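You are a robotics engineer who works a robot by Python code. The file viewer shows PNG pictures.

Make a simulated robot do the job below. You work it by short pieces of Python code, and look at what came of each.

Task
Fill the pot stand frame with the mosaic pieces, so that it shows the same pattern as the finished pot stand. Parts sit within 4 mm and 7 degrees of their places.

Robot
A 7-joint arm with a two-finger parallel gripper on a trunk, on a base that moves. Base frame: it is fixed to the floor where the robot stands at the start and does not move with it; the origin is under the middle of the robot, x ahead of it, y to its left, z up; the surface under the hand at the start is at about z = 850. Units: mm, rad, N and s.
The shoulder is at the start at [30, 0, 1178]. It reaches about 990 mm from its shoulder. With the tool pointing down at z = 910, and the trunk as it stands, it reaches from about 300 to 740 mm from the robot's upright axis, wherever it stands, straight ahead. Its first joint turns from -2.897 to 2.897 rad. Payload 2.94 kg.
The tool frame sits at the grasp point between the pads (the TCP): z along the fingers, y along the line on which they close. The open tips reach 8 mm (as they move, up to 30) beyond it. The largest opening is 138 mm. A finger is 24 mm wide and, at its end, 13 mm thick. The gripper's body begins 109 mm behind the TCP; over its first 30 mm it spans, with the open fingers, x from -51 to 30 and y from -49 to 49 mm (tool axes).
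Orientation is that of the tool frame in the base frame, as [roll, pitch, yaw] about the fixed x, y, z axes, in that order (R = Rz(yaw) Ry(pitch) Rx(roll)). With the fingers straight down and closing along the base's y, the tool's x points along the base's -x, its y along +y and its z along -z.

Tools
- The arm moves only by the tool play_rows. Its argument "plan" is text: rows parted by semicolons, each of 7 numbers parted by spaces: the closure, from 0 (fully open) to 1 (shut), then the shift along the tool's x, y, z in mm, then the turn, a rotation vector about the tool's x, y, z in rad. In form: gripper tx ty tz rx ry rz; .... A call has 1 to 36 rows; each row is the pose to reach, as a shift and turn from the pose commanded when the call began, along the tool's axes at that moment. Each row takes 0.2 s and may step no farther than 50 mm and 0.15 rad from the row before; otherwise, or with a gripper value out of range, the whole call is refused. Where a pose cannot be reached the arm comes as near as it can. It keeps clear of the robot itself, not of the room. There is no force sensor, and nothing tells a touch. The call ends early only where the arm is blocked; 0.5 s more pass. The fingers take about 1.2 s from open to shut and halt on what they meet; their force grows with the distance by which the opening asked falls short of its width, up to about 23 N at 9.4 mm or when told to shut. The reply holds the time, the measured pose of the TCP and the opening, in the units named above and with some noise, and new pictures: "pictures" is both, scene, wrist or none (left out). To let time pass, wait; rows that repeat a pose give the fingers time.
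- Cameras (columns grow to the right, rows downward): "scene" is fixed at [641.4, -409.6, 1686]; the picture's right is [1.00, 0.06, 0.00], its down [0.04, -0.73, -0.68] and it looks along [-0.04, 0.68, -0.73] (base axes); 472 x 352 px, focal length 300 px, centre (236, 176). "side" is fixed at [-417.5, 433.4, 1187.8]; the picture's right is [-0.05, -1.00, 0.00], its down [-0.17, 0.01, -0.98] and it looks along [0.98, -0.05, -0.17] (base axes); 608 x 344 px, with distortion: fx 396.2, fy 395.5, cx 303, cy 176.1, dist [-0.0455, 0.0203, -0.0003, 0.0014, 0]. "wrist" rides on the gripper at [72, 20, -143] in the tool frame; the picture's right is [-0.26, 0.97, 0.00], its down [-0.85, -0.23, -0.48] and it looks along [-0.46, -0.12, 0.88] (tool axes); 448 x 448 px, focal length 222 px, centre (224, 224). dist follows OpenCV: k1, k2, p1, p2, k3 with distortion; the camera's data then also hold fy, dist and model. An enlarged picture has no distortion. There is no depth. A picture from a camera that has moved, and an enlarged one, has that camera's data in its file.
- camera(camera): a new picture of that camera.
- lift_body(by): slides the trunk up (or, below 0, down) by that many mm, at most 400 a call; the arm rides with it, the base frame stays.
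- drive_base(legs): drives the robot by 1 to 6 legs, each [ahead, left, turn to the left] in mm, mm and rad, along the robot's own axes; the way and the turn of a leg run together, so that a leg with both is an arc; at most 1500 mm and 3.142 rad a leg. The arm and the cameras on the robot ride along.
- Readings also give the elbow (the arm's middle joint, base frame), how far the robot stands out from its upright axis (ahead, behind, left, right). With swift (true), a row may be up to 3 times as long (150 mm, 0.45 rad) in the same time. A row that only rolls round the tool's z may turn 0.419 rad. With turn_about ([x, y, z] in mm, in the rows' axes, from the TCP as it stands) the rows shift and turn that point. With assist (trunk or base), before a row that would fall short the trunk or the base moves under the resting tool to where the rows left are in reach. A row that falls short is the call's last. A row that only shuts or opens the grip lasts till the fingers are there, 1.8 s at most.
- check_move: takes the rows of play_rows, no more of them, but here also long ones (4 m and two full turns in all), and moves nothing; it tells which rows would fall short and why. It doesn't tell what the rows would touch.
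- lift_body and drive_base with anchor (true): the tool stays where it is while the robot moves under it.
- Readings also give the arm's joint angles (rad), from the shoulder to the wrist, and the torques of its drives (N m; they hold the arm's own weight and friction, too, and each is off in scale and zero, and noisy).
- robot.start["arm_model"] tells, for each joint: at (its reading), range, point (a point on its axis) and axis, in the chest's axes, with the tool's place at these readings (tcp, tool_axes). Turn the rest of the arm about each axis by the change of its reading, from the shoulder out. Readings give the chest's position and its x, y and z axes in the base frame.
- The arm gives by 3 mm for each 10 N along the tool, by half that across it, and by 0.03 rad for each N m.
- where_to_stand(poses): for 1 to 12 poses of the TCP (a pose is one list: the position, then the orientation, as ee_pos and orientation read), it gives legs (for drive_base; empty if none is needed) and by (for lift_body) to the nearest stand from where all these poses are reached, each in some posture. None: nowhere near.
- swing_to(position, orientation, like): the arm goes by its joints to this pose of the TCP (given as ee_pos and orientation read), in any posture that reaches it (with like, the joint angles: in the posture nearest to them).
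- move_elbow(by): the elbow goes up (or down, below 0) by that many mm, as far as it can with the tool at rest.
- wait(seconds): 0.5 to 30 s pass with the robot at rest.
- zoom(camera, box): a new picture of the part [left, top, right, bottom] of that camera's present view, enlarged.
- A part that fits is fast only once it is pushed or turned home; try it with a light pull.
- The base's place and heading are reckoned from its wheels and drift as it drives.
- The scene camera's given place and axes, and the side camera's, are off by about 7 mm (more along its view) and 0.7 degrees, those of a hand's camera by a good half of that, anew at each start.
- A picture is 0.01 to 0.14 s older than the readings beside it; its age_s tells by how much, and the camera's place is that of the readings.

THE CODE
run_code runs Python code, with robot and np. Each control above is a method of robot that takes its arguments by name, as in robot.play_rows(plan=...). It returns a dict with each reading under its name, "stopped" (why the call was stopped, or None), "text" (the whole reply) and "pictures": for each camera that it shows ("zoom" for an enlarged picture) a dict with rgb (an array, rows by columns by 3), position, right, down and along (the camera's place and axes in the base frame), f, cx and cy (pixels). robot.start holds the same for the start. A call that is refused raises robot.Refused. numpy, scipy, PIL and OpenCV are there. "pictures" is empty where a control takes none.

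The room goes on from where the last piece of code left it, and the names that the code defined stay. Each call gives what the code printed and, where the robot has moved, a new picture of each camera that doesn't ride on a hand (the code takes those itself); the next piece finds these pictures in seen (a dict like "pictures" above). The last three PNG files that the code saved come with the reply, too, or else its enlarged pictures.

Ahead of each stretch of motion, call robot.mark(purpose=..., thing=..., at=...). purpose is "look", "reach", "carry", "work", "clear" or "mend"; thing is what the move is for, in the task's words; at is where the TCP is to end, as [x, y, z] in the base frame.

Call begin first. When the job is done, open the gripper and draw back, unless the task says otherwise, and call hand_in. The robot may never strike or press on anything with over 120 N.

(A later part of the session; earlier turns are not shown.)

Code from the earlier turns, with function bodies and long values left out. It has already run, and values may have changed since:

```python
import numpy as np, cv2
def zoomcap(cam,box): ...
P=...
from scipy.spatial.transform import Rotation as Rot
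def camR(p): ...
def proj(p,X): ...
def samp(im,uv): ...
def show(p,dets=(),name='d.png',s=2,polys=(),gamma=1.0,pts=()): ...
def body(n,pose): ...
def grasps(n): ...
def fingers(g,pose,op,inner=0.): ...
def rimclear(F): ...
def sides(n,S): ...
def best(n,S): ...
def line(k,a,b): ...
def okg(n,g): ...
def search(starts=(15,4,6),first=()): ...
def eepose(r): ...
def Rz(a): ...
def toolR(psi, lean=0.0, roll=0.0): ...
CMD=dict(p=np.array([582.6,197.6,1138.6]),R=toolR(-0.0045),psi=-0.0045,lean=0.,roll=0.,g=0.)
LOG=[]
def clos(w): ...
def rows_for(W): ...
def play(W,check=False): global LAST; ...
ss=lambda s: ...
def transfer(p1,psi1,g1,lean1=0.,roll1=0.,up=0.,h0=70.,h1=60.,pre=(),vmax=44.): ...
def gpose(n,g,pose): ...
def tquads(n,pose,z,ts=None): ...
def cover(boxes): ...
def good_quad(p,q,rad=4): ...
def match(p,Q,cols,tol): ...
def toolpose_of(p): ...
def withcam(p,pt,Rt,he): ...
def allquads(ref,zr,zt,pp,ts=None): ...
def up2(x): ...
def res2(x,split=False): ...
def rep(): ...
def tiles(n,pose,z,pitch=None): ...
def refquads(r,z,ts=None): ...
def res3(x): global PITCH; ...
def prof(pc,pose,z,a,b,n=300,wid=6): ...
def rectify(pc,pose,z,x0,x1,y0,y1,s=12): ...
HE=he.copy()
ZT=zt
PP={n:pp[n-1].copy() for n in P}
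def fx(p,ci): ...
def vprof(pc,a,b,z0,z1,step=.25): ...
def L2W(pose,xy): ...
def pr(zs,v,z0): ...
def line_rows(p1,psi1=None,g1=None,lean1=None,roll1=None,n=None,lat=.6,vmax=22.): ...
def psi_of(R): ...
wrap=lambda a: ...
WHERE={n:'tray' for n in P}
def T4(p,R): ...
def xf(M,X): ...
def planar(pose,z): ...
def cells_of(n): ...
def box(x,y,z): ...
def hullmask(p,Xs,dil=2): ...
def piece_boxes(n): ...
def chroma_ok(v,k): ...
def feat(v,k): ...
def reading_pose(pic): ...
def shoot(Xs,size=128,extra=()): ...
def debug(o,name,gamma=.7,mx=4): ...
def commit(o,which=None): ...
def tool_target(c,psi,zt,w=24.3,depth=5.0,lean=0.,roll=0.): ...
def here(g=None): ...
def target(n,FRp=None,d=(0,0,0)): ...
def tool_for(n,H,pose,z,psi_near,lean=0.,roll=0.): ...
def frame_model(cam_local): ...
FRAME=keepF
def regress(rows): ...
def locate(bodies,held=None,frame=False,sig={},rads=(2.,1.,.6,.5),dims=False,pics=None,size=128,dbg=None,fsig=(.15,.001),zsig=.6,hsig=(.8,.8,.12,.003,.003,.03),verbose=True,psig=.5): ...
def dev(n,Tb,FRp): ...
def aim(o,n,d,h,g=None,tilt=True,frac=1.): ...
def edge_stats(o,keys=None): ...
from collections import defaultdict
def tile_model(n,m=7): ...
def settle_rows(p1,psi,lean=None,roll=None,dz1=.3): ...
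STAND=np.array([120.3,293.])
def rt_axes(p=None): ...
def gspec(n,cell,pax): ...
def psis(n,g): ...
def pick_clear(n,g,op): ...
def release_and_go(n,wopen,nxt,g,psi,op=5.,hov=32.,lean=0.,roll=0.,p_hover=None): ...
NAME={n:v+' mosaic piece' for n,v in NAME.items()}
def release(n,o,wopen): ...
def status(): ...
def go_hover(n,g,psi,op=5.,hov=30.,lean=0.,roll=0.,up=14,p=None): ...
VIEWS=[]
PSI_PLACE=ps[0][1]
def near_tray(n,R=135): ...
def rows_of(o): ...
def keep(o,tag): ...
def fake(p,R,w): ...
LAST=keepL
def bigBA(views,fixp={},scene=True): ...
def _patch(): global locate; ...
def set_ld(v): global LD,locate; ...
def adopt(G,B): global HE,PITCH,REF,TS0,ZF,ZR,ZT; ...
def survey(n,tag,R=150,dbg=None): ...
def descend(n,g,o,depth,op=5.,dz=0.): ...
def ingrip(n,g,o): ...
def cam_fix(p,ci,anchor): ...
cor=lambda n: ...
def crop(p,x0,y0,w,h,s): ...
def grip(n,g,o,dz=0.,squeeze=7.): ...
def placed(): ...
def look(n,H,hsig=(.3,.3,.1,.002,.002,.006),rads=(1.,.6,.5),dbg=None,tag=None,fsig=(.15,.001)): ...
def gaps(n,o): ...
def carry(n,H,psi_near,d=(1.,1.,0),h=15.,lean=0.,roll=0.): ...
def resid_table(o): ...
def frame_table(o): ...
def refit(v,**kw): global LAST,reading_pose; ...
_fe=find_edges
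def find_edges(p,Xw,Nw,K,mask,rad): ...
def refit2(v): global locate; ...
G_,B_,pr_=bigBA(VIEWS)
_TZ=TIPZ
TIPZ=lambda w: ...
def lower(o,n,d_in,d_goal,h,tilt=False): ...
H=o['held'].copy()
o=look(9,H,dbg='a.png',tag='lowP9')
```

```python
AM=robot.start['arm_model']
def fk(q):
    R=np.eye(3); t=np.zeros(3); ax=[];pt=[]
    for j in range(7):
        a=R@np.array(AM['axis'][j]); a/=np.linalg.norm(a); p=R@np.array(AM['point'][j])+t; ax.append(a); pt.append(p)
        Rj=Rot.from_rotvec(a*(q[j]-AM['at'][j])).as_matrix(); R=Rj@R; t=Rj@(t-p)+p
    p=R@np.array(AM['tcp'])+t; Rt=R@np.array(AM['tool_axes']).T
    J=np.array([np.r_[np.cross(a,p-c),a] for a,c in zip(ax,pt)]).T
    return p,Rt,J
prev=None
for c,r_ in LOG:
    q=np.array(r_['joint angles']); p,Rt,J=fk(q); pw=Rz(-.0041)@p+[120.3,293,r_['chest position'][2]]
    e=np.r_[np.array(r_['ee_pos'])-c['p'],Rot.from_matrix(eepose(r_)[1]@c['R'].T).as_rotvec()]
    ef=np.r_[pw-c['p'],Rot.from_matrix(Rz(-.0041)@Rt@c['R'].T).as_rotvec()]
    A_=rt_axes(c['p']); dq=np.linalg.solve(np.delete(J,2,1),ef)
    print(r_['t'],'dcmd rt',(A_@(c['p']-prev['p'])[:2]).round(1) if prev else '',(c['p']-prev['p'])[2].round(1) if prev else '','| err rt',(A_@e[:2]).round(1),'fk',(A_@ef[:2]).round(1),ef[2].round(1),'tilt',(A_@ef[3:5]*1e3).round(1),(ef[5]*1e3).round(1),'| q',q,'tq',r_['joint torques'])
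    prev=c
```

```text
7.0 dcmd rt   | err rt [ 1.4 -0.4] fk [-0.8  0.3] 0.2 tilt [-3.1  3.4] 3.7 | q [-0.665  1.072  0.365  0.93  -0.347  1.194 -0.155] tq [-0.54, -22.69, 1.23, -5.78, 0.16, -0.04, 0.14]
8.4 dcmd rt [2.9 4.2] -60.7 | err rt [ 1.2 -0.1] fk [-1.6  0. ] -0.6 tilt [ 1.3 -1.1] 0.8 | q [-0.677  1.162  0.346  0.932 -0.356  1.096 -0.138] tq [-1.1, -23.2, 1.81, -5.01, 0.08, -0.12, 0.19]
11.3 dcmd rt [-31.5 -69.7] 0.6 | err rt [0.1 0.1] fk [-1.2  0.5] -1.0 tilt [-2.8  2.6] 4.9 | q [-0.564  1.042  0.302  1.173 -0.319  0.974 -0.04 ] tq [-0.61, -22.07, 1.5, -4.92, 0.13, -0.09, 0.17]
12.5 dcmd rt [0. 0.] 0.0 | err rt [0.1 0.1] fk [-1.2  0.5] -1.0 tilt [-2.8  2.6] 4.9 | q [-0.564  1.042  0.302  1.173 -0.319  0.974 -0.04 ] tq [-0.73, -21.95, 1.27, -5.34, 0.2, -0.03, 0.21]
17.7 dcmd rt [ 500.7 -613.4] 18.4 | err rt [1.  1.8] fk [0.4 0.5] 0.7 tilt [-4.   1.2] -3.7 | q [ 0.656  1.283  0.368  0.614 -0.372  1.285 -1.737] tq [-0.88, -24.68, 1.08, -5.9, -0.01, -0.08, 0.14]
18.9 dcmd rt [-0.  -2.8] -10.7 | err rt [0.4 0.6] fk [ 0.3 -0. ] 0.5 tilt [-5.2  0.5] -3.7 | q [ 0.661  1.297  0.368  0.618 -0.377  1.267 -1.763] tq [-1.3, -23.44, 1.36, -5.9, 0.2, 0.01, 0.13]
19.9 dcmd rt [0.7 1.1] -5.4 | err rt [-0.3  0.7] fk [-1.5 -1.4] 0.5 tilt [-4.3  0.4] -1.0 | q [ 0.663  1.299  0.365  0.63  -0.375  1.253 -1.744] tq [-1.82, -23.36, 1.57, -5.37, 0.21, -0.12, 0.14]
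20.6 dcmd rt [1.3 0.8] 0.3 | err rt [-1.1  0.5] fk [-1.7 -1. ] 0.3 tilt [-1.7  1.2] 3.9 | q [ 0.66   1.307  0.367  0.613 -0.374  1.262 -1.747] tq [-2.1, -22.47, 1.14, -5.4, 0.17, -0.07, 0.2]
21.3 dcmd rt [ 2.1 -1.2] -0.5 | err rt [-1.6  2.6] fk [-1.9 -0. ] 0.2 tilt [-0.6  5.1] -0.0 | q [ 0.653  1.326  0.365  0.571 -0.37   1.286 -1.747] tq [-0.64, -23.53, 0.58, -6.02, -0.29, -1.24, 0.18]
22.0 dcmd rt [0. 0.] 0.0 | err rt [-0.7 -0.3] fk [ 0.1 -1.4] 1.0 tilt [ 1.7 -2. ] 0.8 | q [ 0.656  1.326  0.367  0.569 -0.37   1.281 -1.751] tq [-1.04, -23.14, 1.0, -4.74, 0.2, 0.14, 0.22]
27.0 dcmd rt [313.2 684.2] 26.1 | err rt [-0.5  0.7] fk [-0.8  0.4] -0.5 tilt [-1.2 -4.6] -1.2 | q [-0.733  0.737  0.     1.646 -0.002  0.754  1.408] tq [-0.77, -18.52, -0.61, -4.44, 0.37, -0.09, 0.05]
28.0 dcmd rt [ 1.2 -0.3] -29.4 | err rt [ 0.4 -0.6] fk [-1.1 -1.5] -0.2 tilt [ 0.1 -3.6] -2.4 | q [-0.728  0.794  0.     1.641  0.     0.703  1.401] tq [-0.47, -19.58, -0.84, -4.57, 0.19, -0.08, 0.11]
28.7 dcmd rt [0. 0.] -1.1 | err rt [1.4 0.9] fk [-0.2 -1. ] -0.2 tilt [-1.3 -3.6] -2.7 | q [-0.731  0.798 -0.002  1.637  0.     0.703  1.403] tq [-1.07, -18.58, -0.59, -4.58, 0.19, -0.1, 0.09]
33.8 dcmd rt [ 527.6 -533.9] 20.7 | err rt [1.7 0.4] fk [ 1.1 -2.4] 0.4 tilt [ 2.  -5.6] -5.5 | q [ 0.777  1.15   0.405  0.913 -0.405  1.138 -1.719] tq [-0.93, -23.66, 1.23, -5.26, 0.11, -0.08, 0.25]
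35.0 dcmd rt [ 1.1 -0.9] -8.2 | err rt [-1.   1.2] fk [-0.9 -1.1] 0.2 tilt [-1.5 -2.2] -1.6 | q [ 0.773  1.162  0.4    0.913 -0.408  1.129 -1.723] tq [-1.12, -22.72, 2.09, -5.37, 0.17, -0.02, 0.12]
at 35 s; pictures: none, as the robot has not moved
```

```python
def ert(o): 
    e=o['T'][:3,3]-o['cmd']['p']; return np.r_[rt_axes(o['cmd']['p'])@e[:2],e[2]].round(2)
def slide(o,n,d,h=None,k=3):
    p1,psi,lean,roll=aim(o,n,np.array(d,float),o['h'].min() if h is None else h,tilt=False)
    if abs(psi-CMD['psi'])<.006: p1,psi,lean,roll=aim(o,n,np.r_[d[:2],o['dev'][2]],o['h'].min() if h is None else h,tilt=False)
    return play(line_rows(p1,psi,n=k,lat=1))
print(ert(o))
slide(o,9,(.15,-.7,0),5.3)
o=look(9,H,dbg='a.png',tag='lowP9b'); print(ert(o))
F1=zoomcap('wrist',[140,135,290,285]); show(F1,name='b.png',gamma=.6)
```

```text
[-0.76  1.39 -1.02]
t 35.9 rows 3 cmd [701.5 -90.2 899.8] err [0.6 0.7 0.4] rot [ 0.7  2.5 -0.2] w 49.7 q7 -1.73 chest 1178.6 stopped None
fit {4: (32, 0.12), 'h': (315, 0.11), 'f': (289, 0.04)} 
  tool-read [ 0.28  0.36 -0.37] [ 0.6 -1.4 -0.7] tool-cmd [0.28 0.72 0.14] [ 0.3  1.3 -1.5] ('held d', [-0.019, 0.018, 0.043, 0.001, -0.001, 0.001])
  placed: 4:(0.7,-0.3,-0.4) frame [700.249   1.992   1.292]
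  HELD 9: dx -0.59 dy -1.02 turn 0.17 h [6.51 6.49 6.83]  gaps {'-x:rim': -0.06, '-y:4': -0.03}
[-0.17  0.76  0.14]
at 36 s; pictures: scene, side, a.png, b.png
```

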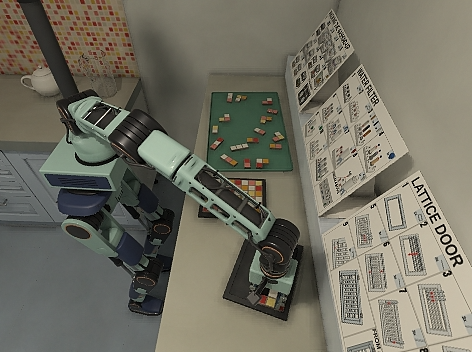

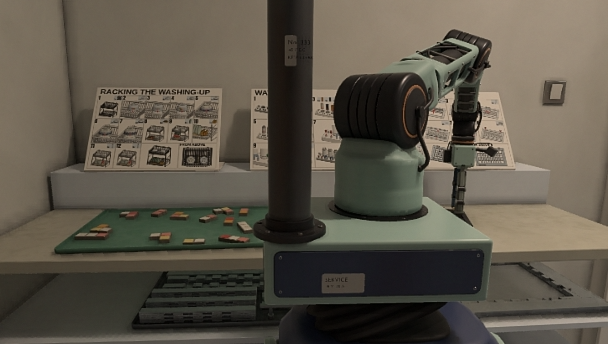

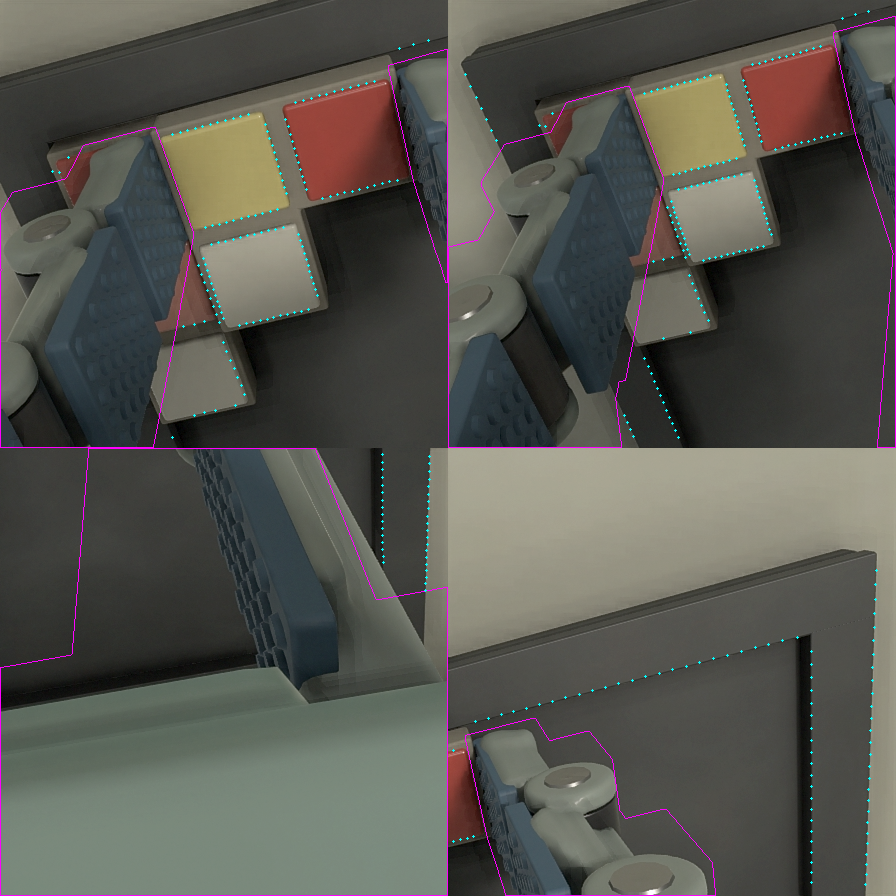

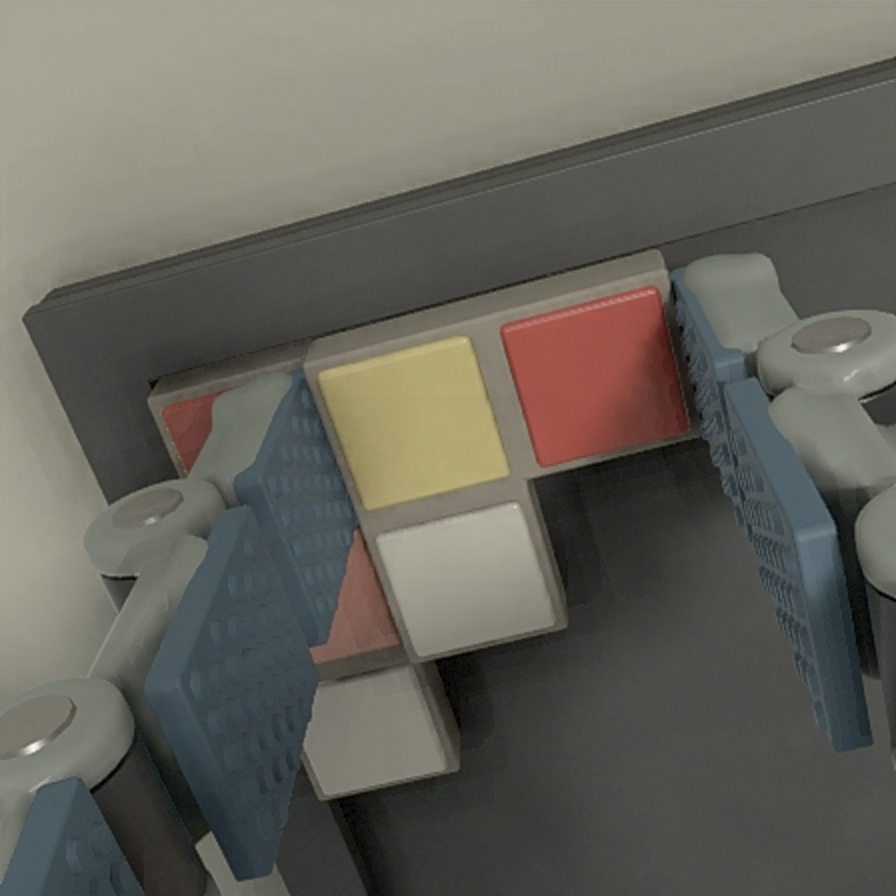

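```python
slide(o,9,(.25,-.85,0),5.2,k=2)
o=look(9,H,tag='lowP9c'); print(ert(o), LAST['joint torques'])
F1=zoomcap('wrist',[140,135,290,285]); show(F1,name='b.png',gamma=.6)
```

```text
t 36.4 rows 2 cmd [701.6 -89.3 898.5] err [-0.   1.6  0.4] rot [-0.5  1.8 -0.2] w 49.7 q7 -1.726 chest 1178.6 stopped None
fit {4: (27, 0.1), 'h': (312, 0.1), 'f': (286, 0.04)} 
  tool-read [ 0.65 -0.11 -0.43] [ 0.9 -2.1 -1.5] tool-cmd [ 0.31  1.04 -0.02] [-1.1 -0.4 -1.1] ('held d', [-0.018, 0.011, 0.042, 0.001, -0.001, 0.001])
  placed: 4:(0.7,-0.4,-0.4) frame [700.187   2.002   1.293]
  HELD 9: dx 0.54 dy -0.89 turn 0.19 h [5.09 5.01 5.38]  gaps {'-x:rim': 1.06, '-y:4': 0.17}
[-0.31  1.04 -0.02] [-1.54, -22.62, 1.9, -5.69, 0.08, -0.06, 0.19]
at 36 s; pictures: scene, side, b.png
```

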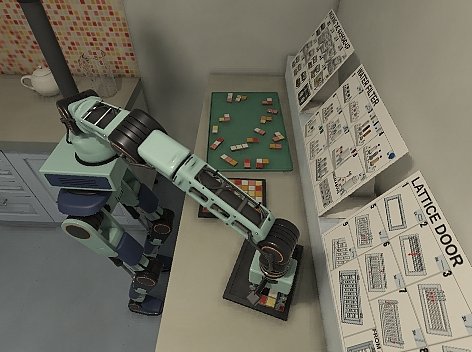

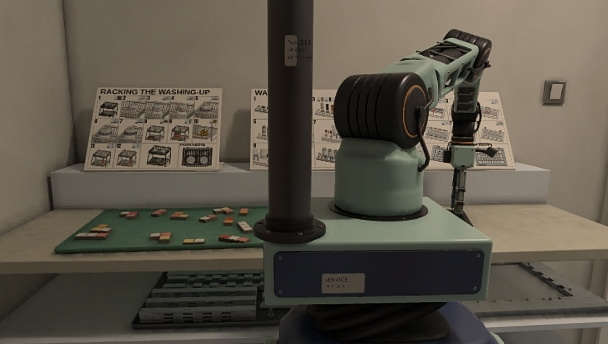

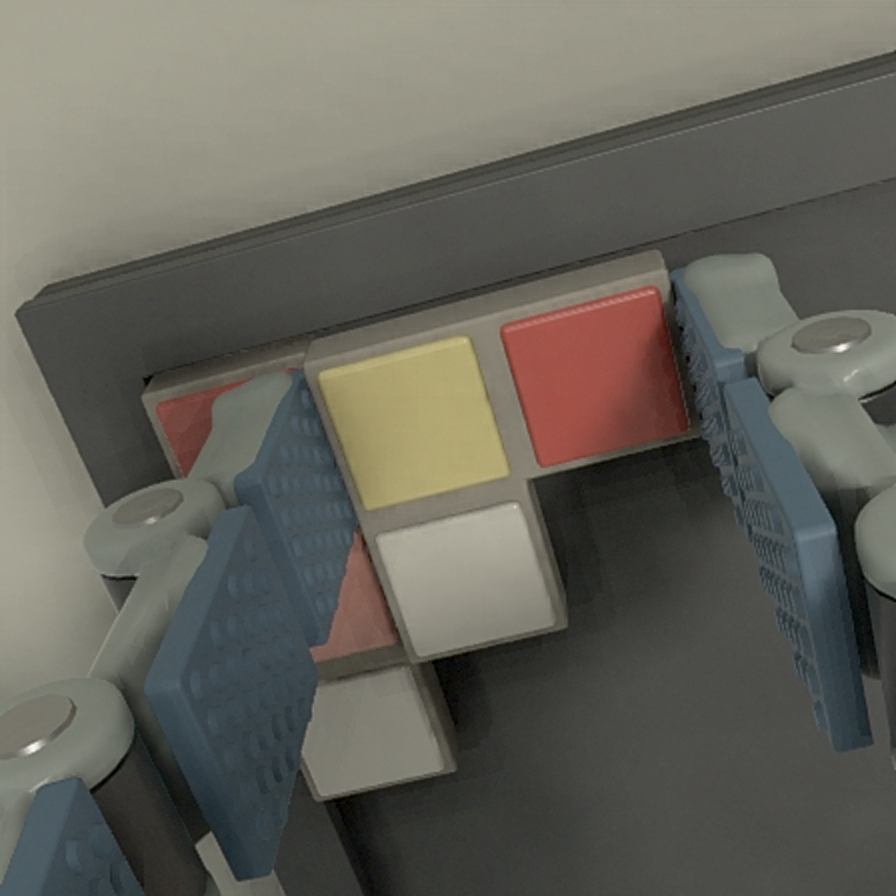

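```python
def release(n,o,wopen):
    Tb=o['B']['h']; PP[n]=np.r_[Tb[:2,3],np.arctan2(Tb[1,0],Tb[0,0])]; WHERE[n]='frame'
    robot.mark(purpose='clear',thing=NAME[n],at=CMD['p'].round(1).tolist())
    play([here(clos(wopen))])
    bs=[m for m in placed() if np.linalg.norm(PP[m][:2]-PP[n][:2])<150]
    o2=locate(bs,frame=True,sig={**{m:(.5,.008) for m in bs},n:(.8,.02)},rads=(1.5,1,.6,.5)); keep(o2,'rel%d'%n)
    commit(o2); FRAME['pose']=o2['frame'].copy(); status()
    F1=zoomcap('wrist',[120,115,320,315]); show(F1,name='rel.png',gamma=.6); return o2
o2=release(9,o,55)
for cell,pax in [((2.5,1),'x'),((3,-.14),'x'),((1.86,1),'y'),((3,.5),'y')]:
    g=gspec(11,cell,pax); print(cell,pax,pick_clear(11,g,4)); psis(11,g)
```

```text
t 37.0 rows 1 cmd [701.6 -89.3 898.5] err [-0.   1.7  0.3] rot [-0.5  1.8 -0.2] w 55.2 q7 -1.726 chest 1178.6 stopped None
fit {4: (58, 0.05), 9: (192, 0.11), 'f': (295, 0.03)} 
  tool-read [ 0.69 -0.   -0.4 ] [-0.  -2.8 -1.1] tool-cmd [ 0.32  1.21 -0.09] [-1.9 -1.3 -0.6] 
  placed: 4:(0.7,-0.2,-0.3) 9:(0.3,-0.7,0.3) frame [700.157   1.994   1.293]
(2.5, 1) x ((np.float64(17.2), 15), np.float64(-0.0))
  11 pick psi 31 q7 0.11 r 721 camx 688 | place psi -196 q7 3.03 r 691 camx 793
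  11 pick psi 211 q7 -3.03 r 721 camx 833 | place psi -16 q7 -0.11 r 691 camx 666
(3, -0.14) x ((np.float64(2.2), 15), np.float64(25.8))
  11 pick psi 31 q7 0.09 r 693 camx 670 | place psi -196 q7 3.05 r 717 camx 824
  11 pick psi 211 q7 -3.05 r 693 camx 814 | place psi -16 q7 -0.09 r 717 camx 697
(1.86, 1) y ((np.float64(22.5), 10), np.float64(4.9))
  11 pick psi -59 q7 1.70 r 720 camx 733 | place psi 74 q7 -1.71 r 694 camx 686
  11 pick psi 121 q7 -1.44 r 720 camx 772 | place psi -106 q7 1.44 r 694 camx 764
(3, 0.5) y ((np.float64(9.7), 15), np.float64(-7.8))
  11 pick psi -59 q7 1.66 r 709 camx 736 | place psi 74 q7 -1.66 r 701 camx 706
  11 pick psi 121 q7 -1.48 r 709 camx 776 | place psi -106 q7 1.48 r 701 camx 784
at 37 s; pictures: scene, side, rel.png
```

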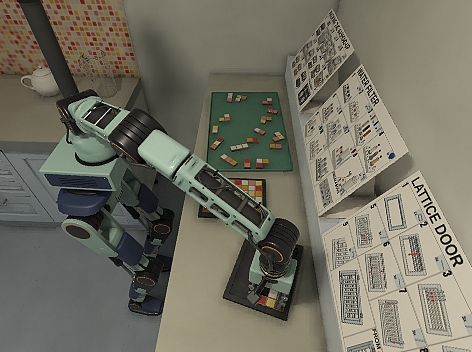

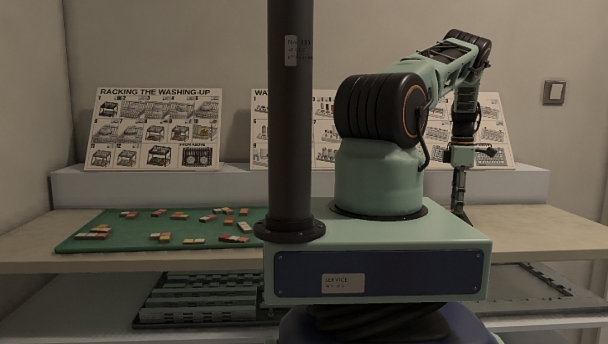

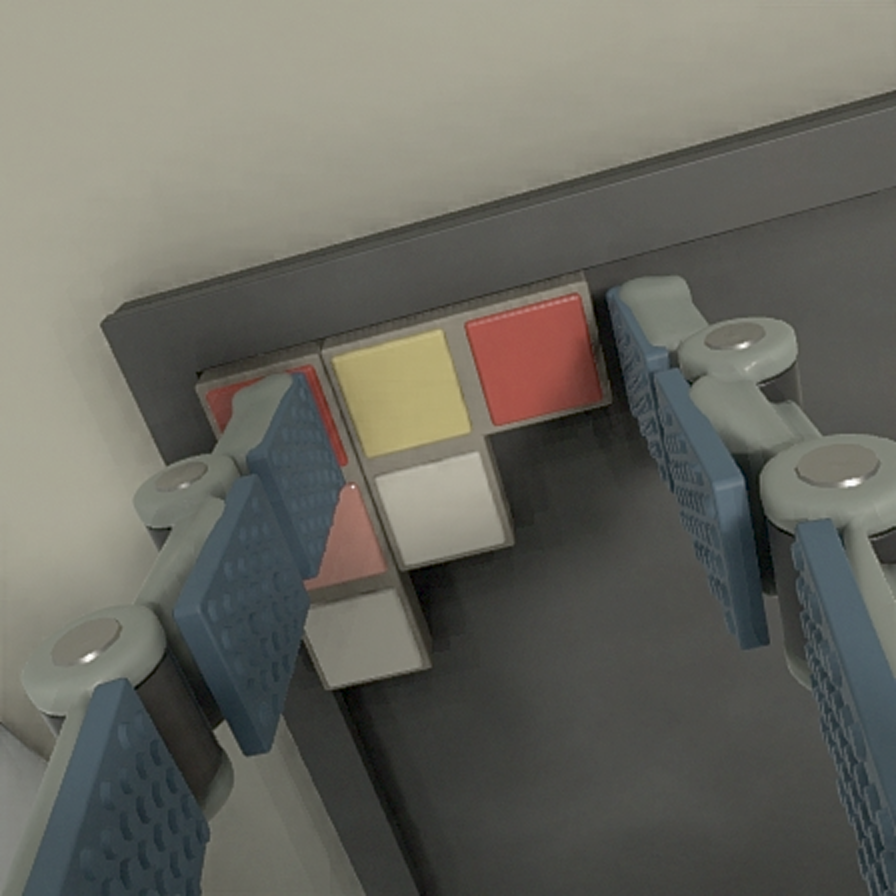

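```python
def descend(n,g,o,depth,op=4.5,dz=0.):
    c,psi=gpose(n,g,PP[n]); psi=CMD['psi']+wrap(2*(psi-CMD['psi']))/2
    err=(o['T'][:3,3]-CMD['p'])*[.4,.4,1]; 
    des=tool_target(c,psi,ZT,g['w'],depth,CMD['lean'],CMD['roll'])
    return play(line_rows(des-err+[0,0,dz],psi,clos(g['w']+2*op),n=4))
def grip(n,g,o,dz=0.,squeeze=7.):
    H,c=ingrip(n,g,o); W=[]
    if dz: W.append((CMD['p']+[0,0,dz],CMD['psi'],CMD['lean'],CMD['roll'],CMD['g']))
    W.append((CMD['p']+[0,0,dz],CMD['psi'],CMD['lean'],CMD['roll'],clos(g['w']-squeeze)))
    play(W)
    assert abs(LAST['gripper_width']-g['w'])<2.5,'grip width is off'
    Tn=o['T'].copy(); Tn[2,3]+=dz; Tb=o['B'][n].copy()
    ey=Tn[:3,1]; e=Tb[:3,g['ax']]; da=wrap(2*(np.arctan2(ey[1],ey[0])-np.arctan2(e[1],e[0])))/2
    cw=xf(Tb,np.r_[g['c'],0][None])[0]; cn=cw-np.r_[ey[:2],0]*c[1]; Rn=Rz(da)@Tb[:3,:3]
    PP[n]=np.r_[(cn-Rn@np.r_[g['c'],0])[:2],np.arctan2(Rn[1,0],Rn[0,0])]
    bs=near_tray(n,170)
    o2=locate(bs,sig={**{m:(.2,.004) for m in P},n:(1.,.012)},rads=(1.5,.8,.6,.5),dbg='grip.png'); H,c=ingrip(n,g,o2); keep(o2,'grip%d'%n); o2['rows'].pop(n,None)
    WHERE[n]='held'; return H,c,o2
def approach(n,cell,pax,opt,depth,op=4.5):
    global PSI_PLACE
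    g=gspec(n,cell,pax); ps=psis(n,g); psi,PSI_PLACE=ps[opt]; print('  finger room',pick_clear(n,g,op))
    go_hover(n,g,psi,op=op,hov=28)
    o=survey(n,'hov%d'%n,R=170); descend(n,g,o,depth,op)
    o=survey(n,'low%d'%n,R=170); ingrip(n,g,o); return g,o
def pick(n,cell,pax,opt,depth,op=4.5):
    g,o=approach(n,cell,pax,opt,depth,op); H,c=ingrip(n,g,o); d=TIPZ(g['w'])-c[2]
    assert abs(c[1])<op-1 and abs(c[0])<3,'not centred'
    dz=d-depth if (d<depth-.5 or d>depth+.8) else 0.
    H,c,og=grip(n,g,o,dz); return g,H,TIPZ(g['w'])-c[2]
g,H,depth=pick(11,(1.86,1),'y',0,4.8,op=4)
F2=zoomcap('side',[170,190,272,248]); show(F2,name='b.png',gamma=.7)
```

```text
11 pick psi -59 q7 1.70 r 720 camx 733 | place psi 74 q7 -1.71 r 694 camx 686
  11 pick psi 121 q7 -1.44 r 720 camx 772 | place psi -106 q7 1.44 r 694 camx 764
  finger room ((np.float64(22.5), 10), np.float64(4.9))
t 42.0 rows 23 cmd [752.2 637.9 917.7] err [-1.1  0.9 -1. ] rot [-3.6  2.1  4.8] w 33.3 q7 1.527 chest 1178.1 stopped None
fit {10: (81, 0.12), 11: (73, 0.09), 15: (15, 0.05), 7: (89, 0.04)} 
  tool-read [-0.28 -0.04  0.33] [-0.2  0.5 -0. ] tool-cmd [-1.86  0.52 -0.6 ] [-4.2  3.3  5.9] 
t 43.1 rows 4 cmd [753.2 637.7 890.5] err [0.5 1.3 1.6] rot [-1.8  3.1  0.3] w 33.3 q7 1.532 chest 1178.1 stopped None
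fit {10: (91, 0.12), 11: (71, 0.13), 15: (14, 0.04), 7: (72, 0.04)} 
  tool-read [-0.72 -0.18 -0.07] [0.1 0.5 0.1] tool-cmd [-1.3   0.49  1.56] [-2.5  4.   0.9] 
  grip point in tool [-0.69  0.73 24.77] depth 2.64 skew -0.0
  grip point in tool [-0.69  0.73 24.77] depth 2.64 skew -0.0
  grip point in tool [-0.69  0.73 24.77] depth 2.64 skew -0.0
t 43.8 rows 2 cmd [753.2 637.7 888.3] err [-0.6 -1.4  1.4] rot [-1.8  3.1  0.3] w 24.9 q7 1.532 chest 1178.1 stopped None
fit {10: (87, 0.13), 11: (41, 0.09), 15: (10, 0.08), 7: (68, 0.04)} 
  tool-read [-0.17  0.47 -0.35] [ 0.8  0.6 -0.8] tool-cmd [-1.43  0.07  0.54] [-1.4  4.5 -0.4] 
  grip point in tool [-0.34  0.14 21.59] depth 5.82 skew 0.3
at 44 s; pictures: scene, side, grip.png, b.png
```

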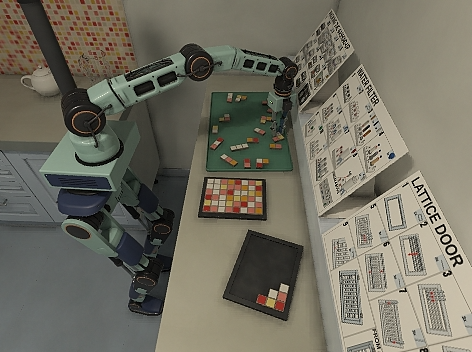

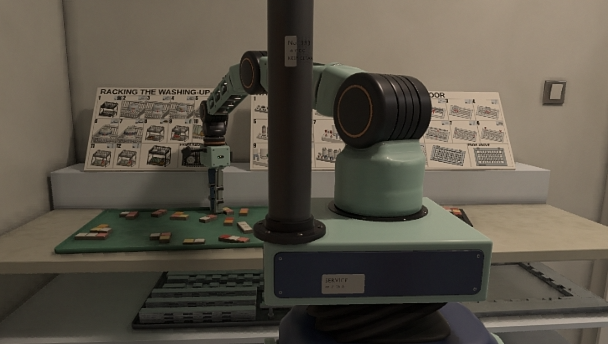

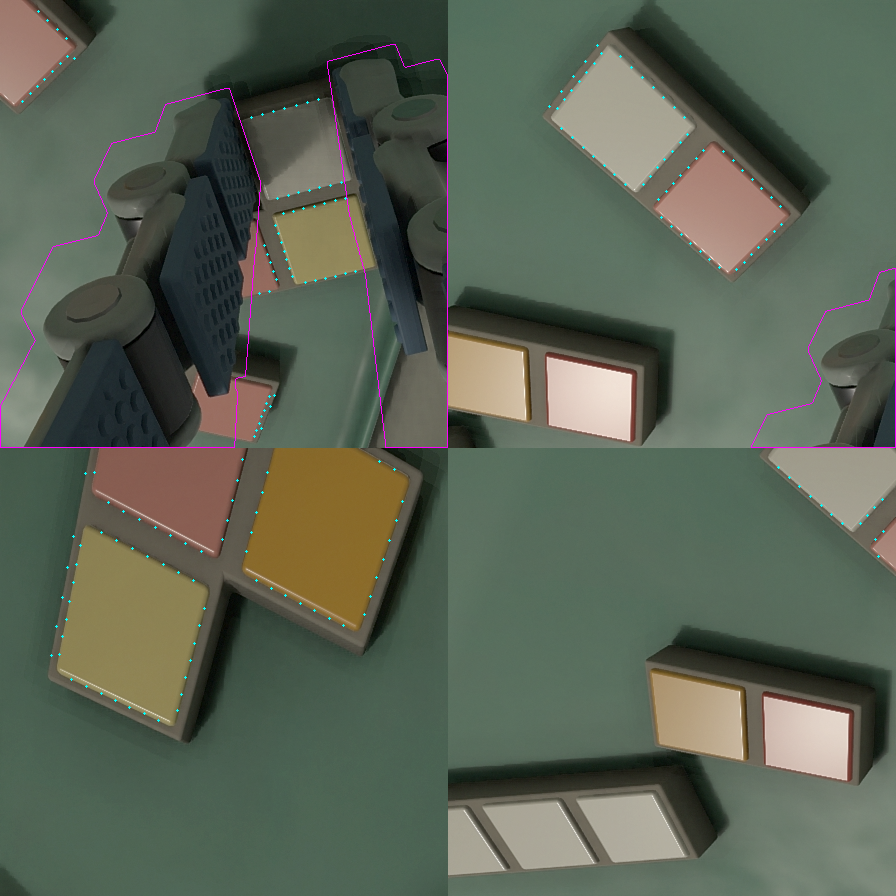

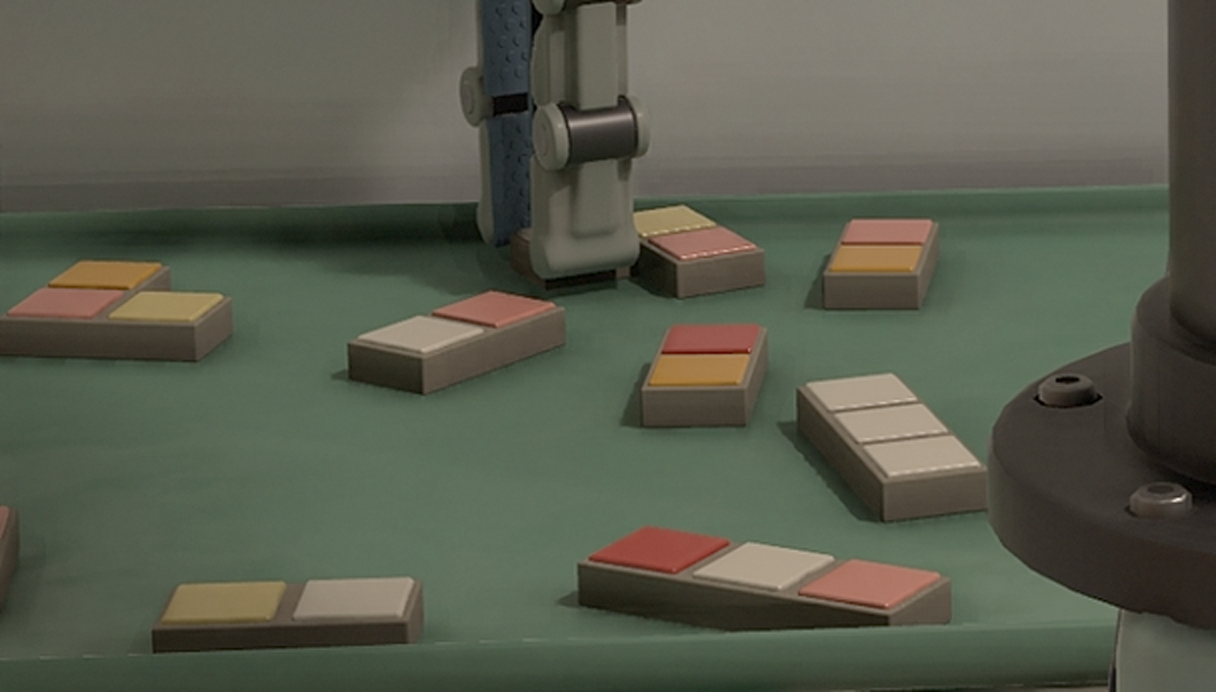

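```python
def hover_look(n,H):
    o=look(n,H,hsig=(.6,.6,.15,.004,.004,.012),rads=(2,1,.6,.5),dbg='a.png',tag='hovP%d'%n,fsig=(.3,.002)); print('  err r,t,z',ert(o)); return o
carry(11,H,PSI_PLACE,d=(1.2,1.2,0),h=14)
o=hover_look(11,H); resid_table(o)
```

```text
t 48.8 rows 23 cmd [724.4 -47.  907.3] err [ 2.1 -1.2 -0.3] rot [-1.8  1.1 -3.7] w 24.9 q7 -1.648 chest 1178.6 stopped None
fit {4: (98, 0.06), 9: (257, 0.15), 'h': (166, 0.08), 'f': (303, 0.06)} 
  tool-read [ 0.08  0.84 -0.3 ] [ 2.3 -1.5 -0.1] tool-cmd [ 1.79 -0.64 -1.02] [ 1.1 -0.4 -4.6] ('held d', [0.224, 0.243, 0.098, -0.005, 0.0, 0.002])
  placed: 4:(0.5,-0.1,-0.1) 9:(0.1,-0.6,0.2) frame [700.222   1.888   1.293]
  HELD 11: dx 0.91 dy -0.49 turn -0.18 h [13.16 12.98 13.05]  gaps {'-x:9': 1.66, '-y:4': 0.65, '-x:4': 1.31, '-y:rim': 0.01}
  err r,t,z [ 1.88  0.32 -1.02]
('Y', 0, 1, 0, 0) n17 sl0.52 r0.17; ('Y', -1, 0, 0, 0) n26 sl-0.18 r0.04; ('Y', 0, -1, 0, 0) n20 sl-0.65 r0.08; ('W', 0, 1, 0, 1) n44 sl0.37 r0.19; ('W', 0, -1, 0, 1) n33 sl-0.49 r0.10; ('P', 1, 0, -1, 0) n15 sl0.20 r0.11; ('P', 0, -1, -1, 0) n9 sl-0.65 r0.08; ('W', -1, 0, 0, 1) n2 sl-0.18 r-0.09
at 49 s; pictures: scene, side, a.png
```

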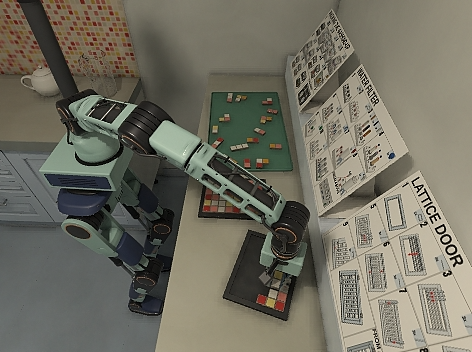

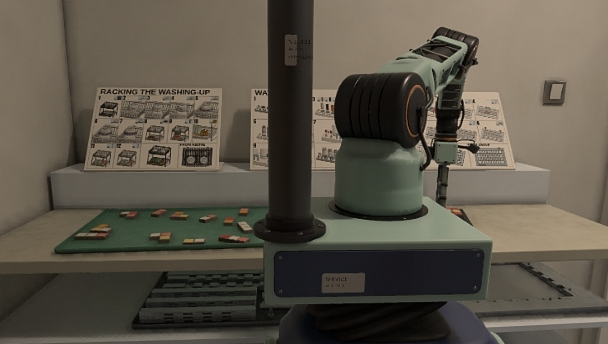

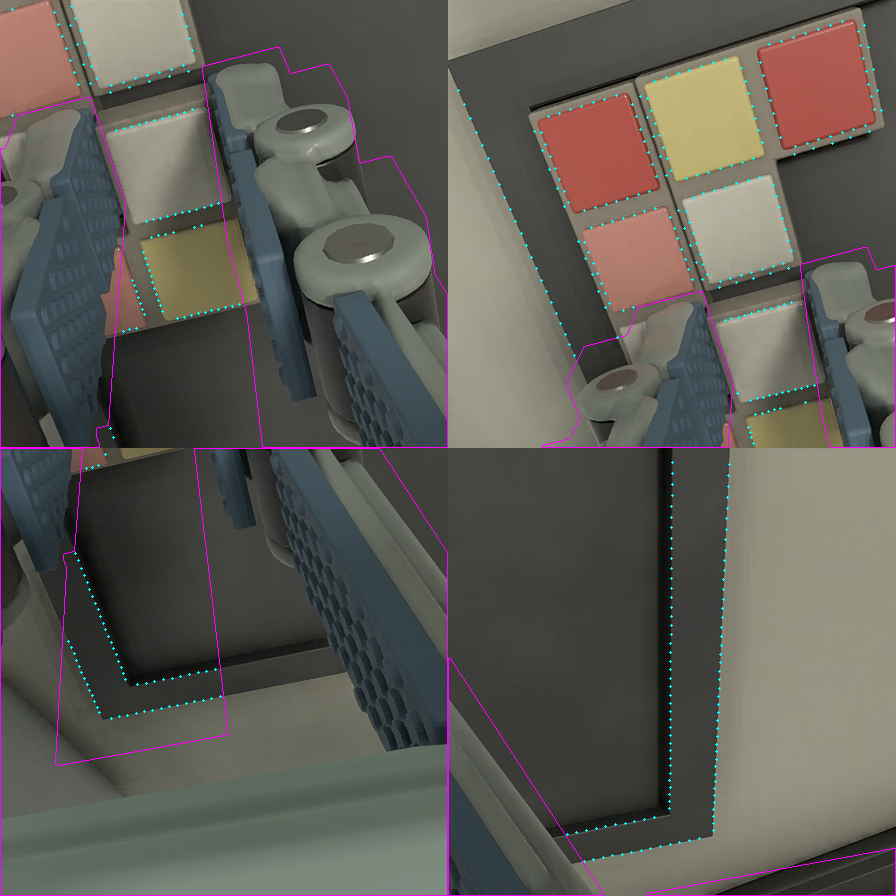

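```python
sel=[v for v in VIEWS if v['tag'] in ('V1','V2','rel4','hov9','hovP9','rel9','hov11','hovP11','lowP9c')]
G_,B_,pr_=bigBA(sel,dict(he2=.01)); print([p for p in pr_ if p[0][:3] in('rel','hov') and p[1] in ('f',4,9)])
dz=G_['he2']-HE[2]; adopt(G_,B_); H[2,3]+=dz
o=look(11,H,hsig=(.6,.6,.15,.004,.004,.012),fsig=(.3,.002),dbg='a.png'); print(ert(o))
keep(o,'x'); VIEWS.pop(); frame_table(o)
E=defaultdict(list)
for k,s_,r_,x_,n_ in edge_stats(o,[4,9]): E[(str(k),int(n_[0]),int(n_[1]))].append((s_,r_))
print('; '.join(f"{k} n{len(v)} sl{np.median(v,0)[0]:.2f} r{np.median(v,0)[1]:.2f}" for k,v in E.items()))
```

```text
he0=-3.0205±0.326 he1=-2.0260±0.333 he2=-0.0000±0.010 he3=-0.0012±0.001 he4=-0.0003±0.001 he5=0.0009±0.001 pitch=25.2234±0.027 dpr=0.0001±0.001 ts=10.5070±0.011 hb=11.9197±0.019 zt=867.3685±0.333 zf=871.3659±0.294 zr=870.6925±0.439 ld=5.2839±0.245 a=101.1500±0.186 b=75.9953±0.136 lip=13.3801±0.027 fs=0.0000±0.000 cost 344.4
   V1 [0.19 0.24 0.39] [ 1.3  0.  -0.1]
   V2 [ 0.01 -0.19 -0.05] [-0.7  1.6 -0.2]
   rel4 [-0.19 -1.04 -0.61] [-0.4  0.7  1.2]
   hov9 [ 0.14  0.23 -0.37] [ 1.7  0.4 -0.4]
   hovP9 [-0.35  0.33  0.69] [ 0.7 -0.5  1. ]
   lowP9c [ 0.33 -0.19 -0.13] [ 0.2 -1.7 -1.2]
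   rel9 [ 0.42 -0.09 -0.21] [ 0.  -1.7 -1.1]
   hov11 [-0.36 -0.33  0.31] [-0.2  0.3  0.5]
   hovP11 [-0.2   1.01 -0.02] [ 1.1 -0.3  0.1]
[('rel4', 4, 108, np.float64(0.09)), ('rel4', 'f', 336, np.float64(0.02)), ('hov9', 9, 126, np.float64(0.1)), ('hovP9', 4, 36, np.float64(0.16)), ('hovP9', 'f', 319, np.float64(0.03)), ('rel9', 4, 58, np.float64(0.07)), ('rel9', 9, 192, np.float64(0.09)), ('rel9', 'f', 295, np.float64(0.03)), ('hovP11', 4, 98, np.float64(0.06)), ('hovP11', 9, 257, np.float64(0.1)), ('hovP11', 'f', 303, np.float64(0.03))]
fit {4: (98, 0.07), 9: (257, 0.12), 'h': (168, 0.08), 'f': (302, 0.04)} 
  tool-read [-0.16  0.83 -0.  ] [ 0.9 -0.2 -0. ] tool-cmd [ 1.56 -0.66 -0.72] [-0.3  0.9 -4.5] ('held d', [0.188, 0.428, 0.111, -0.006, 0.0, 0.003])
  placed: 4:(0.4,-0.3,0.0) 9:(-0.0,-0.7,0.2) frame [699.867   1.828   1.293]
  HELD 11: dx 0.76 dy -0.61 turn -0.12 h [13.66 13.5  13.53]  gaps {'-x:9': 1.68, '-y:4': 0.67, '-x:4': 1.27, '-y:rim': 0.16}
[ 1.68  0.19 -0.72]
(0, -1, 0, '-') n34 r0.03; (0, -1, 1, '-') n48 r0.02; (1, 0, 0, '-') n20 r-0.23; (1, 0, 1, '-') n27 r0.19; (0, 1, 0, '-') n69 r-0.01; (0, 1, 1, '-') n74 r0.02; (-1, 0, 0, '-') n30 r0.00
('P', 1, 0) n8 sl0.20 r0.12; ('P', -1, 0) n5 sl-0.32 r0.04; ('P', 0, -1) n26 sl0.18 r0.06; ('W', 1, 0) n28 sl-0.32 r-0.14; ('B', 1, 0) n30 sl-0.33 r-0.18; ('W', 0, 1) n21 sl0.05 r-0.02; ('W', 0, -1) n26 sl-0.16 r-0.07; ('B', 0, -1) n23 sl-0.17 r-0.06; ('B', 0, 1) n27 sl-0.31 r-0.09; ('P', 0, 1) n14 sl-0.30 r0.12; ('R', 1, 0) n21 sl-0.18 r0.13; ('R', 0, 1) n21 sl-0.10 r-0.03; ('R', -1, 0) n21 sl0.06 r0.03; ('R', 0, -1) n21 sl-0.02 r0.10; ('Y', 1, 0) n14 sl-0.18 r0.09; ('Y', 0, 1) n14 sl0.05 r0.03; ('Y', -1, 0) n13 sl0.06 r0.02; ('Y', 0, -1) n8 sl-0.16 r0.04; ('W', -1, 0) n14 sl0.20 r-0.06
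at 49 s; pictures: a.png
```

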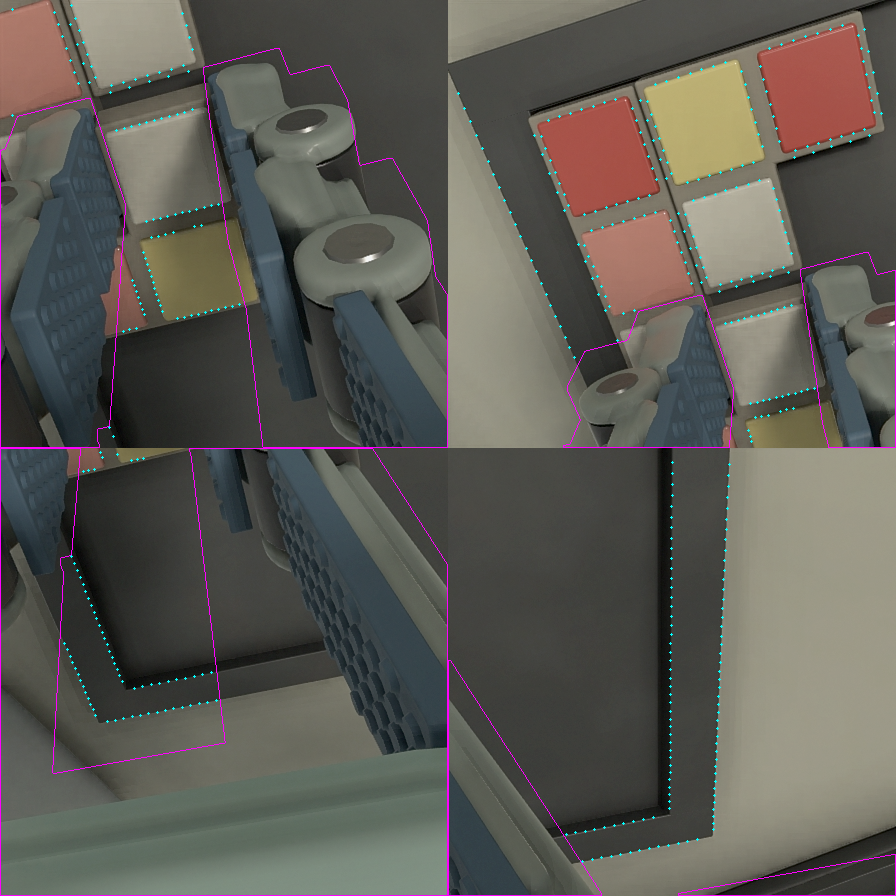

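```python
_fe2=find_edges
def find_edges(p,Xw,Nw,K,mask,rad):
    i,uv,nr=_fe2(p,Xw,Nw,K,mask,rad)
    if len(i):
        b=np.where(K[i]=='W',-.07,np.where(K[i]=='B',-.08,np.where(K[i]=='-',0,.05))); uv=uv-(b/(nr**2).sum(1))[:,None]*nr
    return i,uv,nr
def lower(o,n,d_in,d_goal,h,e_exp=(-.3,1.,-.3),dpsi_exp=-.0015,tilt=False):
    e=ert(o)-np.array(e_exp); sh=np.r_[rt_axes().T@e[:2],e[2]]
    ey=wrap(psi_of(o['T'][:3,:3])-CMD['psi'])-dpsi_exp
    pa,psi,lean,roll=aim(o,n,np.array(d_in,float),h,tilt=tilt); pb=aim(o,n,np.array(d_goal,float),h,tilt=tilt)[0]
    pa=pa+sh*[.6,.6,1]; pb=pb+sh; psi+=ey
    z0=CMD['p'][2]; D=z0-pa[2]; g=CMD['g']; W=[]
    for f,l in ((.12,.8),(.4,1),(.75,1),(.97,1)): W.append((np.r_[CMD['p'][:2]+(pa-CMD['p'])[:2]*l,z0-D*f],CMD['psi']+(psi-CMD['psi'])*l,lean,roll,g))
    W+=[(pa+(pb-pa)*f,psi,lean,roll,g) for f in (.4,.8,1)]
    return play(W)
def low_look(n,H,tag=None):
    o=look(n,H,tag=tag); print('  err r,t,z',ert(o),'torques',LAST['joint torques'])
    F1=zoomcap('wrist',[130,125,310,305]); show(F1,name='b.png',gamma=.6); return o
H=o['held'].copy(); depth=TIPZ(24.5)-xf(H,np.r_[g['c'],0][None])[0][2]; print(depth)
lower(o,11,(1.6,1.0,0),(-.8,0,0),depth+.9)
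o=low_look(11,H,'lowP11')
```

```text
5.762341878173665
t 50.4 rows 7 cmd [724.7 -50.1 900.1] err [ 0.3  0.4 -0.1] rot [-3.7  1.7 -2.8] w 24.9 q7 -1.648 chest 1178.5 stopped None
fit {4: (103, 0.03), 9: (211, 0.05), 'h': (164, 0.09), 'f': (330, 0.03)} 
  tool-read [-0.18  0.7  -0.28] [ 1.5  0.2 -0.7] tool-cmd [ 0.2   1.14 -0.78] [-2.9  1.6 -3. ] ('held d', [0.023, 0.013, 0.037, -0.001, 0.0, -0.001])
  placed: 4:(-0.2,-0.3,-0.2) 9:(-0.1,-0.8,0.0) frame [699.887   1.826   1.294]
  HELD 11: dx -0.82 dy 0.10 turn -0.19 h [6.3  6.2  6.17]  gaps {'-x:9': 0.23, '-y:4': 1.48, '-x:4': 0.3, '-y:rim': 0.85}
  err r,t,z [-0.39  1.09 -0.78] torques [-0.53, -23.44, 1.66, -5.81, 0.06, -0.09, 0.07]
at 50 s; pictures: scene, side, b.png
```

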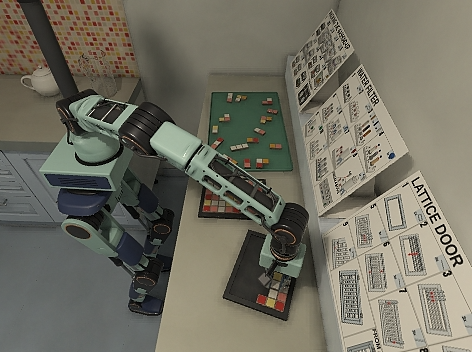

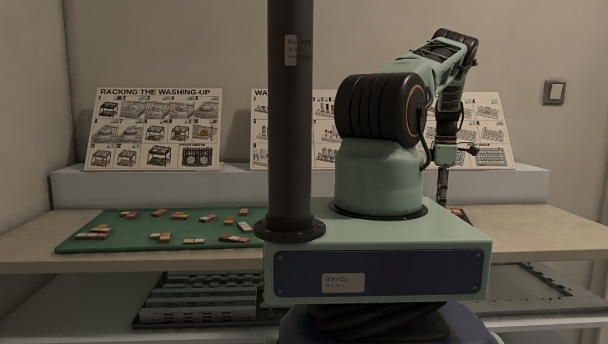

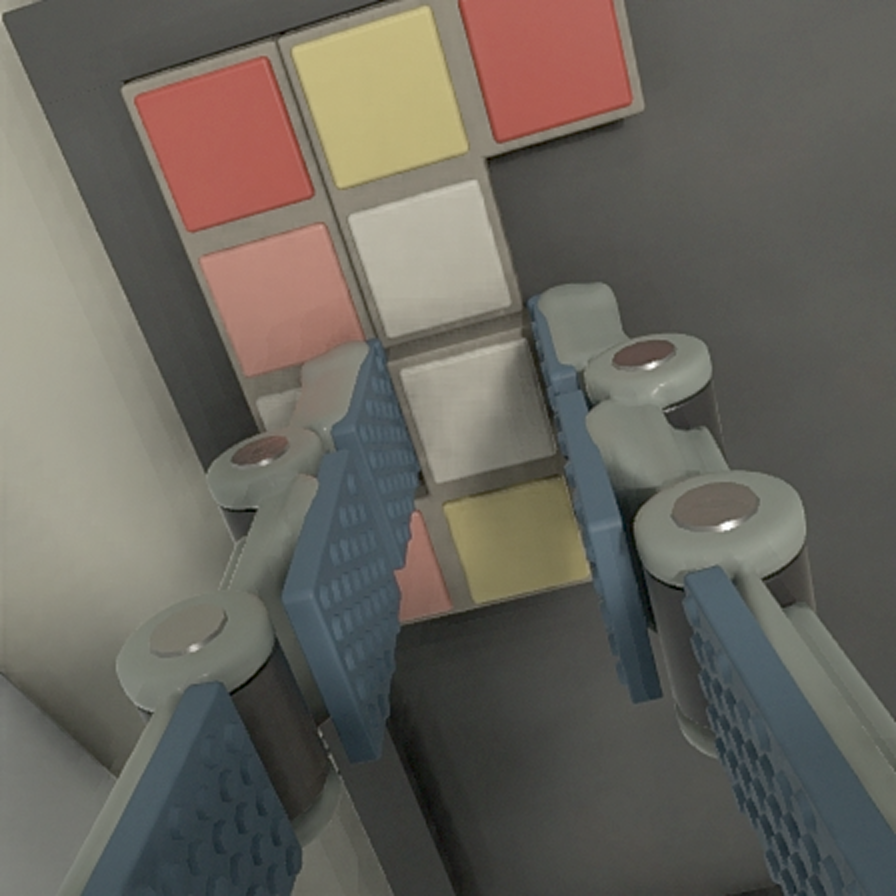

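```python
o2=release(11,o,30)
g=gspec(3,(4,.761),'x'); print(g); ps=psis(3,g)
PP[3][2]=wrap(PP[3][2]); PP[3][:2]+=[0,.6]; PP[5][:2]+=[0,.6]
c,psi=gpose(3,g,PP[3]); psi=wrap(2*psi)/2; print(c,np.degrees(psi))
for lam in (22,24,26,28):
    L=-np.radians(lam); p=tool_target(c,psi,ZT,24.3,6.3-12*np.sin(-L),L); wr=p-toolR(psi,L)[:,2]*272
    W=transfer(p+[0,0,26],psi,clos(34),L,0,up=14,h0=55,h1=45); W.append((p,*W[-1][1:]))
    print(lam,p.round(),wr.round(),np.linalg.norm(wr[:2]-STAND).round(),len(W),robot.check_move(plan=rows_for(W))['text'][:200])
```

```text
t 51.2 rows 1 cmd [724.7 -50.1 900.1] err [ 0.2  0.4 -0.1] rot [-3.7  1.7  7.2] w 30.1 q7 -1.656 chest 1178.6 stopped None
fit {4: (131, 0.04), 9: (195, 0.05), 11: (60, 0.07), 'f': (324, 0.03)} 
  tool-read [-0.3   0.66 -0.73] [0.7 0.5 0. ] tool-cmd [ 0.13  1.02 -0.73] [-3.3  1.   5.4] 
  placed: 4:(-0.2,-0.2,-0.2) 9:(-0.2,-0.7,-0.0) 11:(-0.6,0.2,0.1) frame [699.92    1.781   1.294]
{'c': array([-19.19499504,  -0.        ]), 'ax': 1, 'w': np.float64(24.3)}
  3 pick psi 3 q7 0.90 r 825 camx 630 | place psi -16 q7 -0.06 r 690 camx 682
  3 pick psi 183 q7 -2.24 r 825 camx 777 | place psi -196 q7 3.08 r 690 camx 809
[703.47561671 877.32212522] 3.381560667389533
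22 [693. 877. 891.] [ 591.  871. 1143.] 745.0 28 would fall short: row 26, 27, 28 (row 26: the arm is stretched; short by 10.0 mm and 0.017 rad; no clear posture reaches the last pose from here; it does with the base 71.0 mm ahead and 71.0 to the le
24 [692. 877. 891.] [ 582.  870. 1140.] 739.0 28 would fall short: row 27, 28 (row 27: the arm is stretched; short by 9.0 mm and 0.0 rad; no clear posture reaches the last pose from here; it does with the base 71.0 mm ahead and 71.0 to the left; it 
26 [691. 877. 891.] [ 572.  870. 1136.] 733.0 28 every row is in reach
28 [691. 877. 891.] [ 563.  869. 1131.] 727.0 28 every row is in reach
at 51 s; pictures: scene, side, rel.png
```

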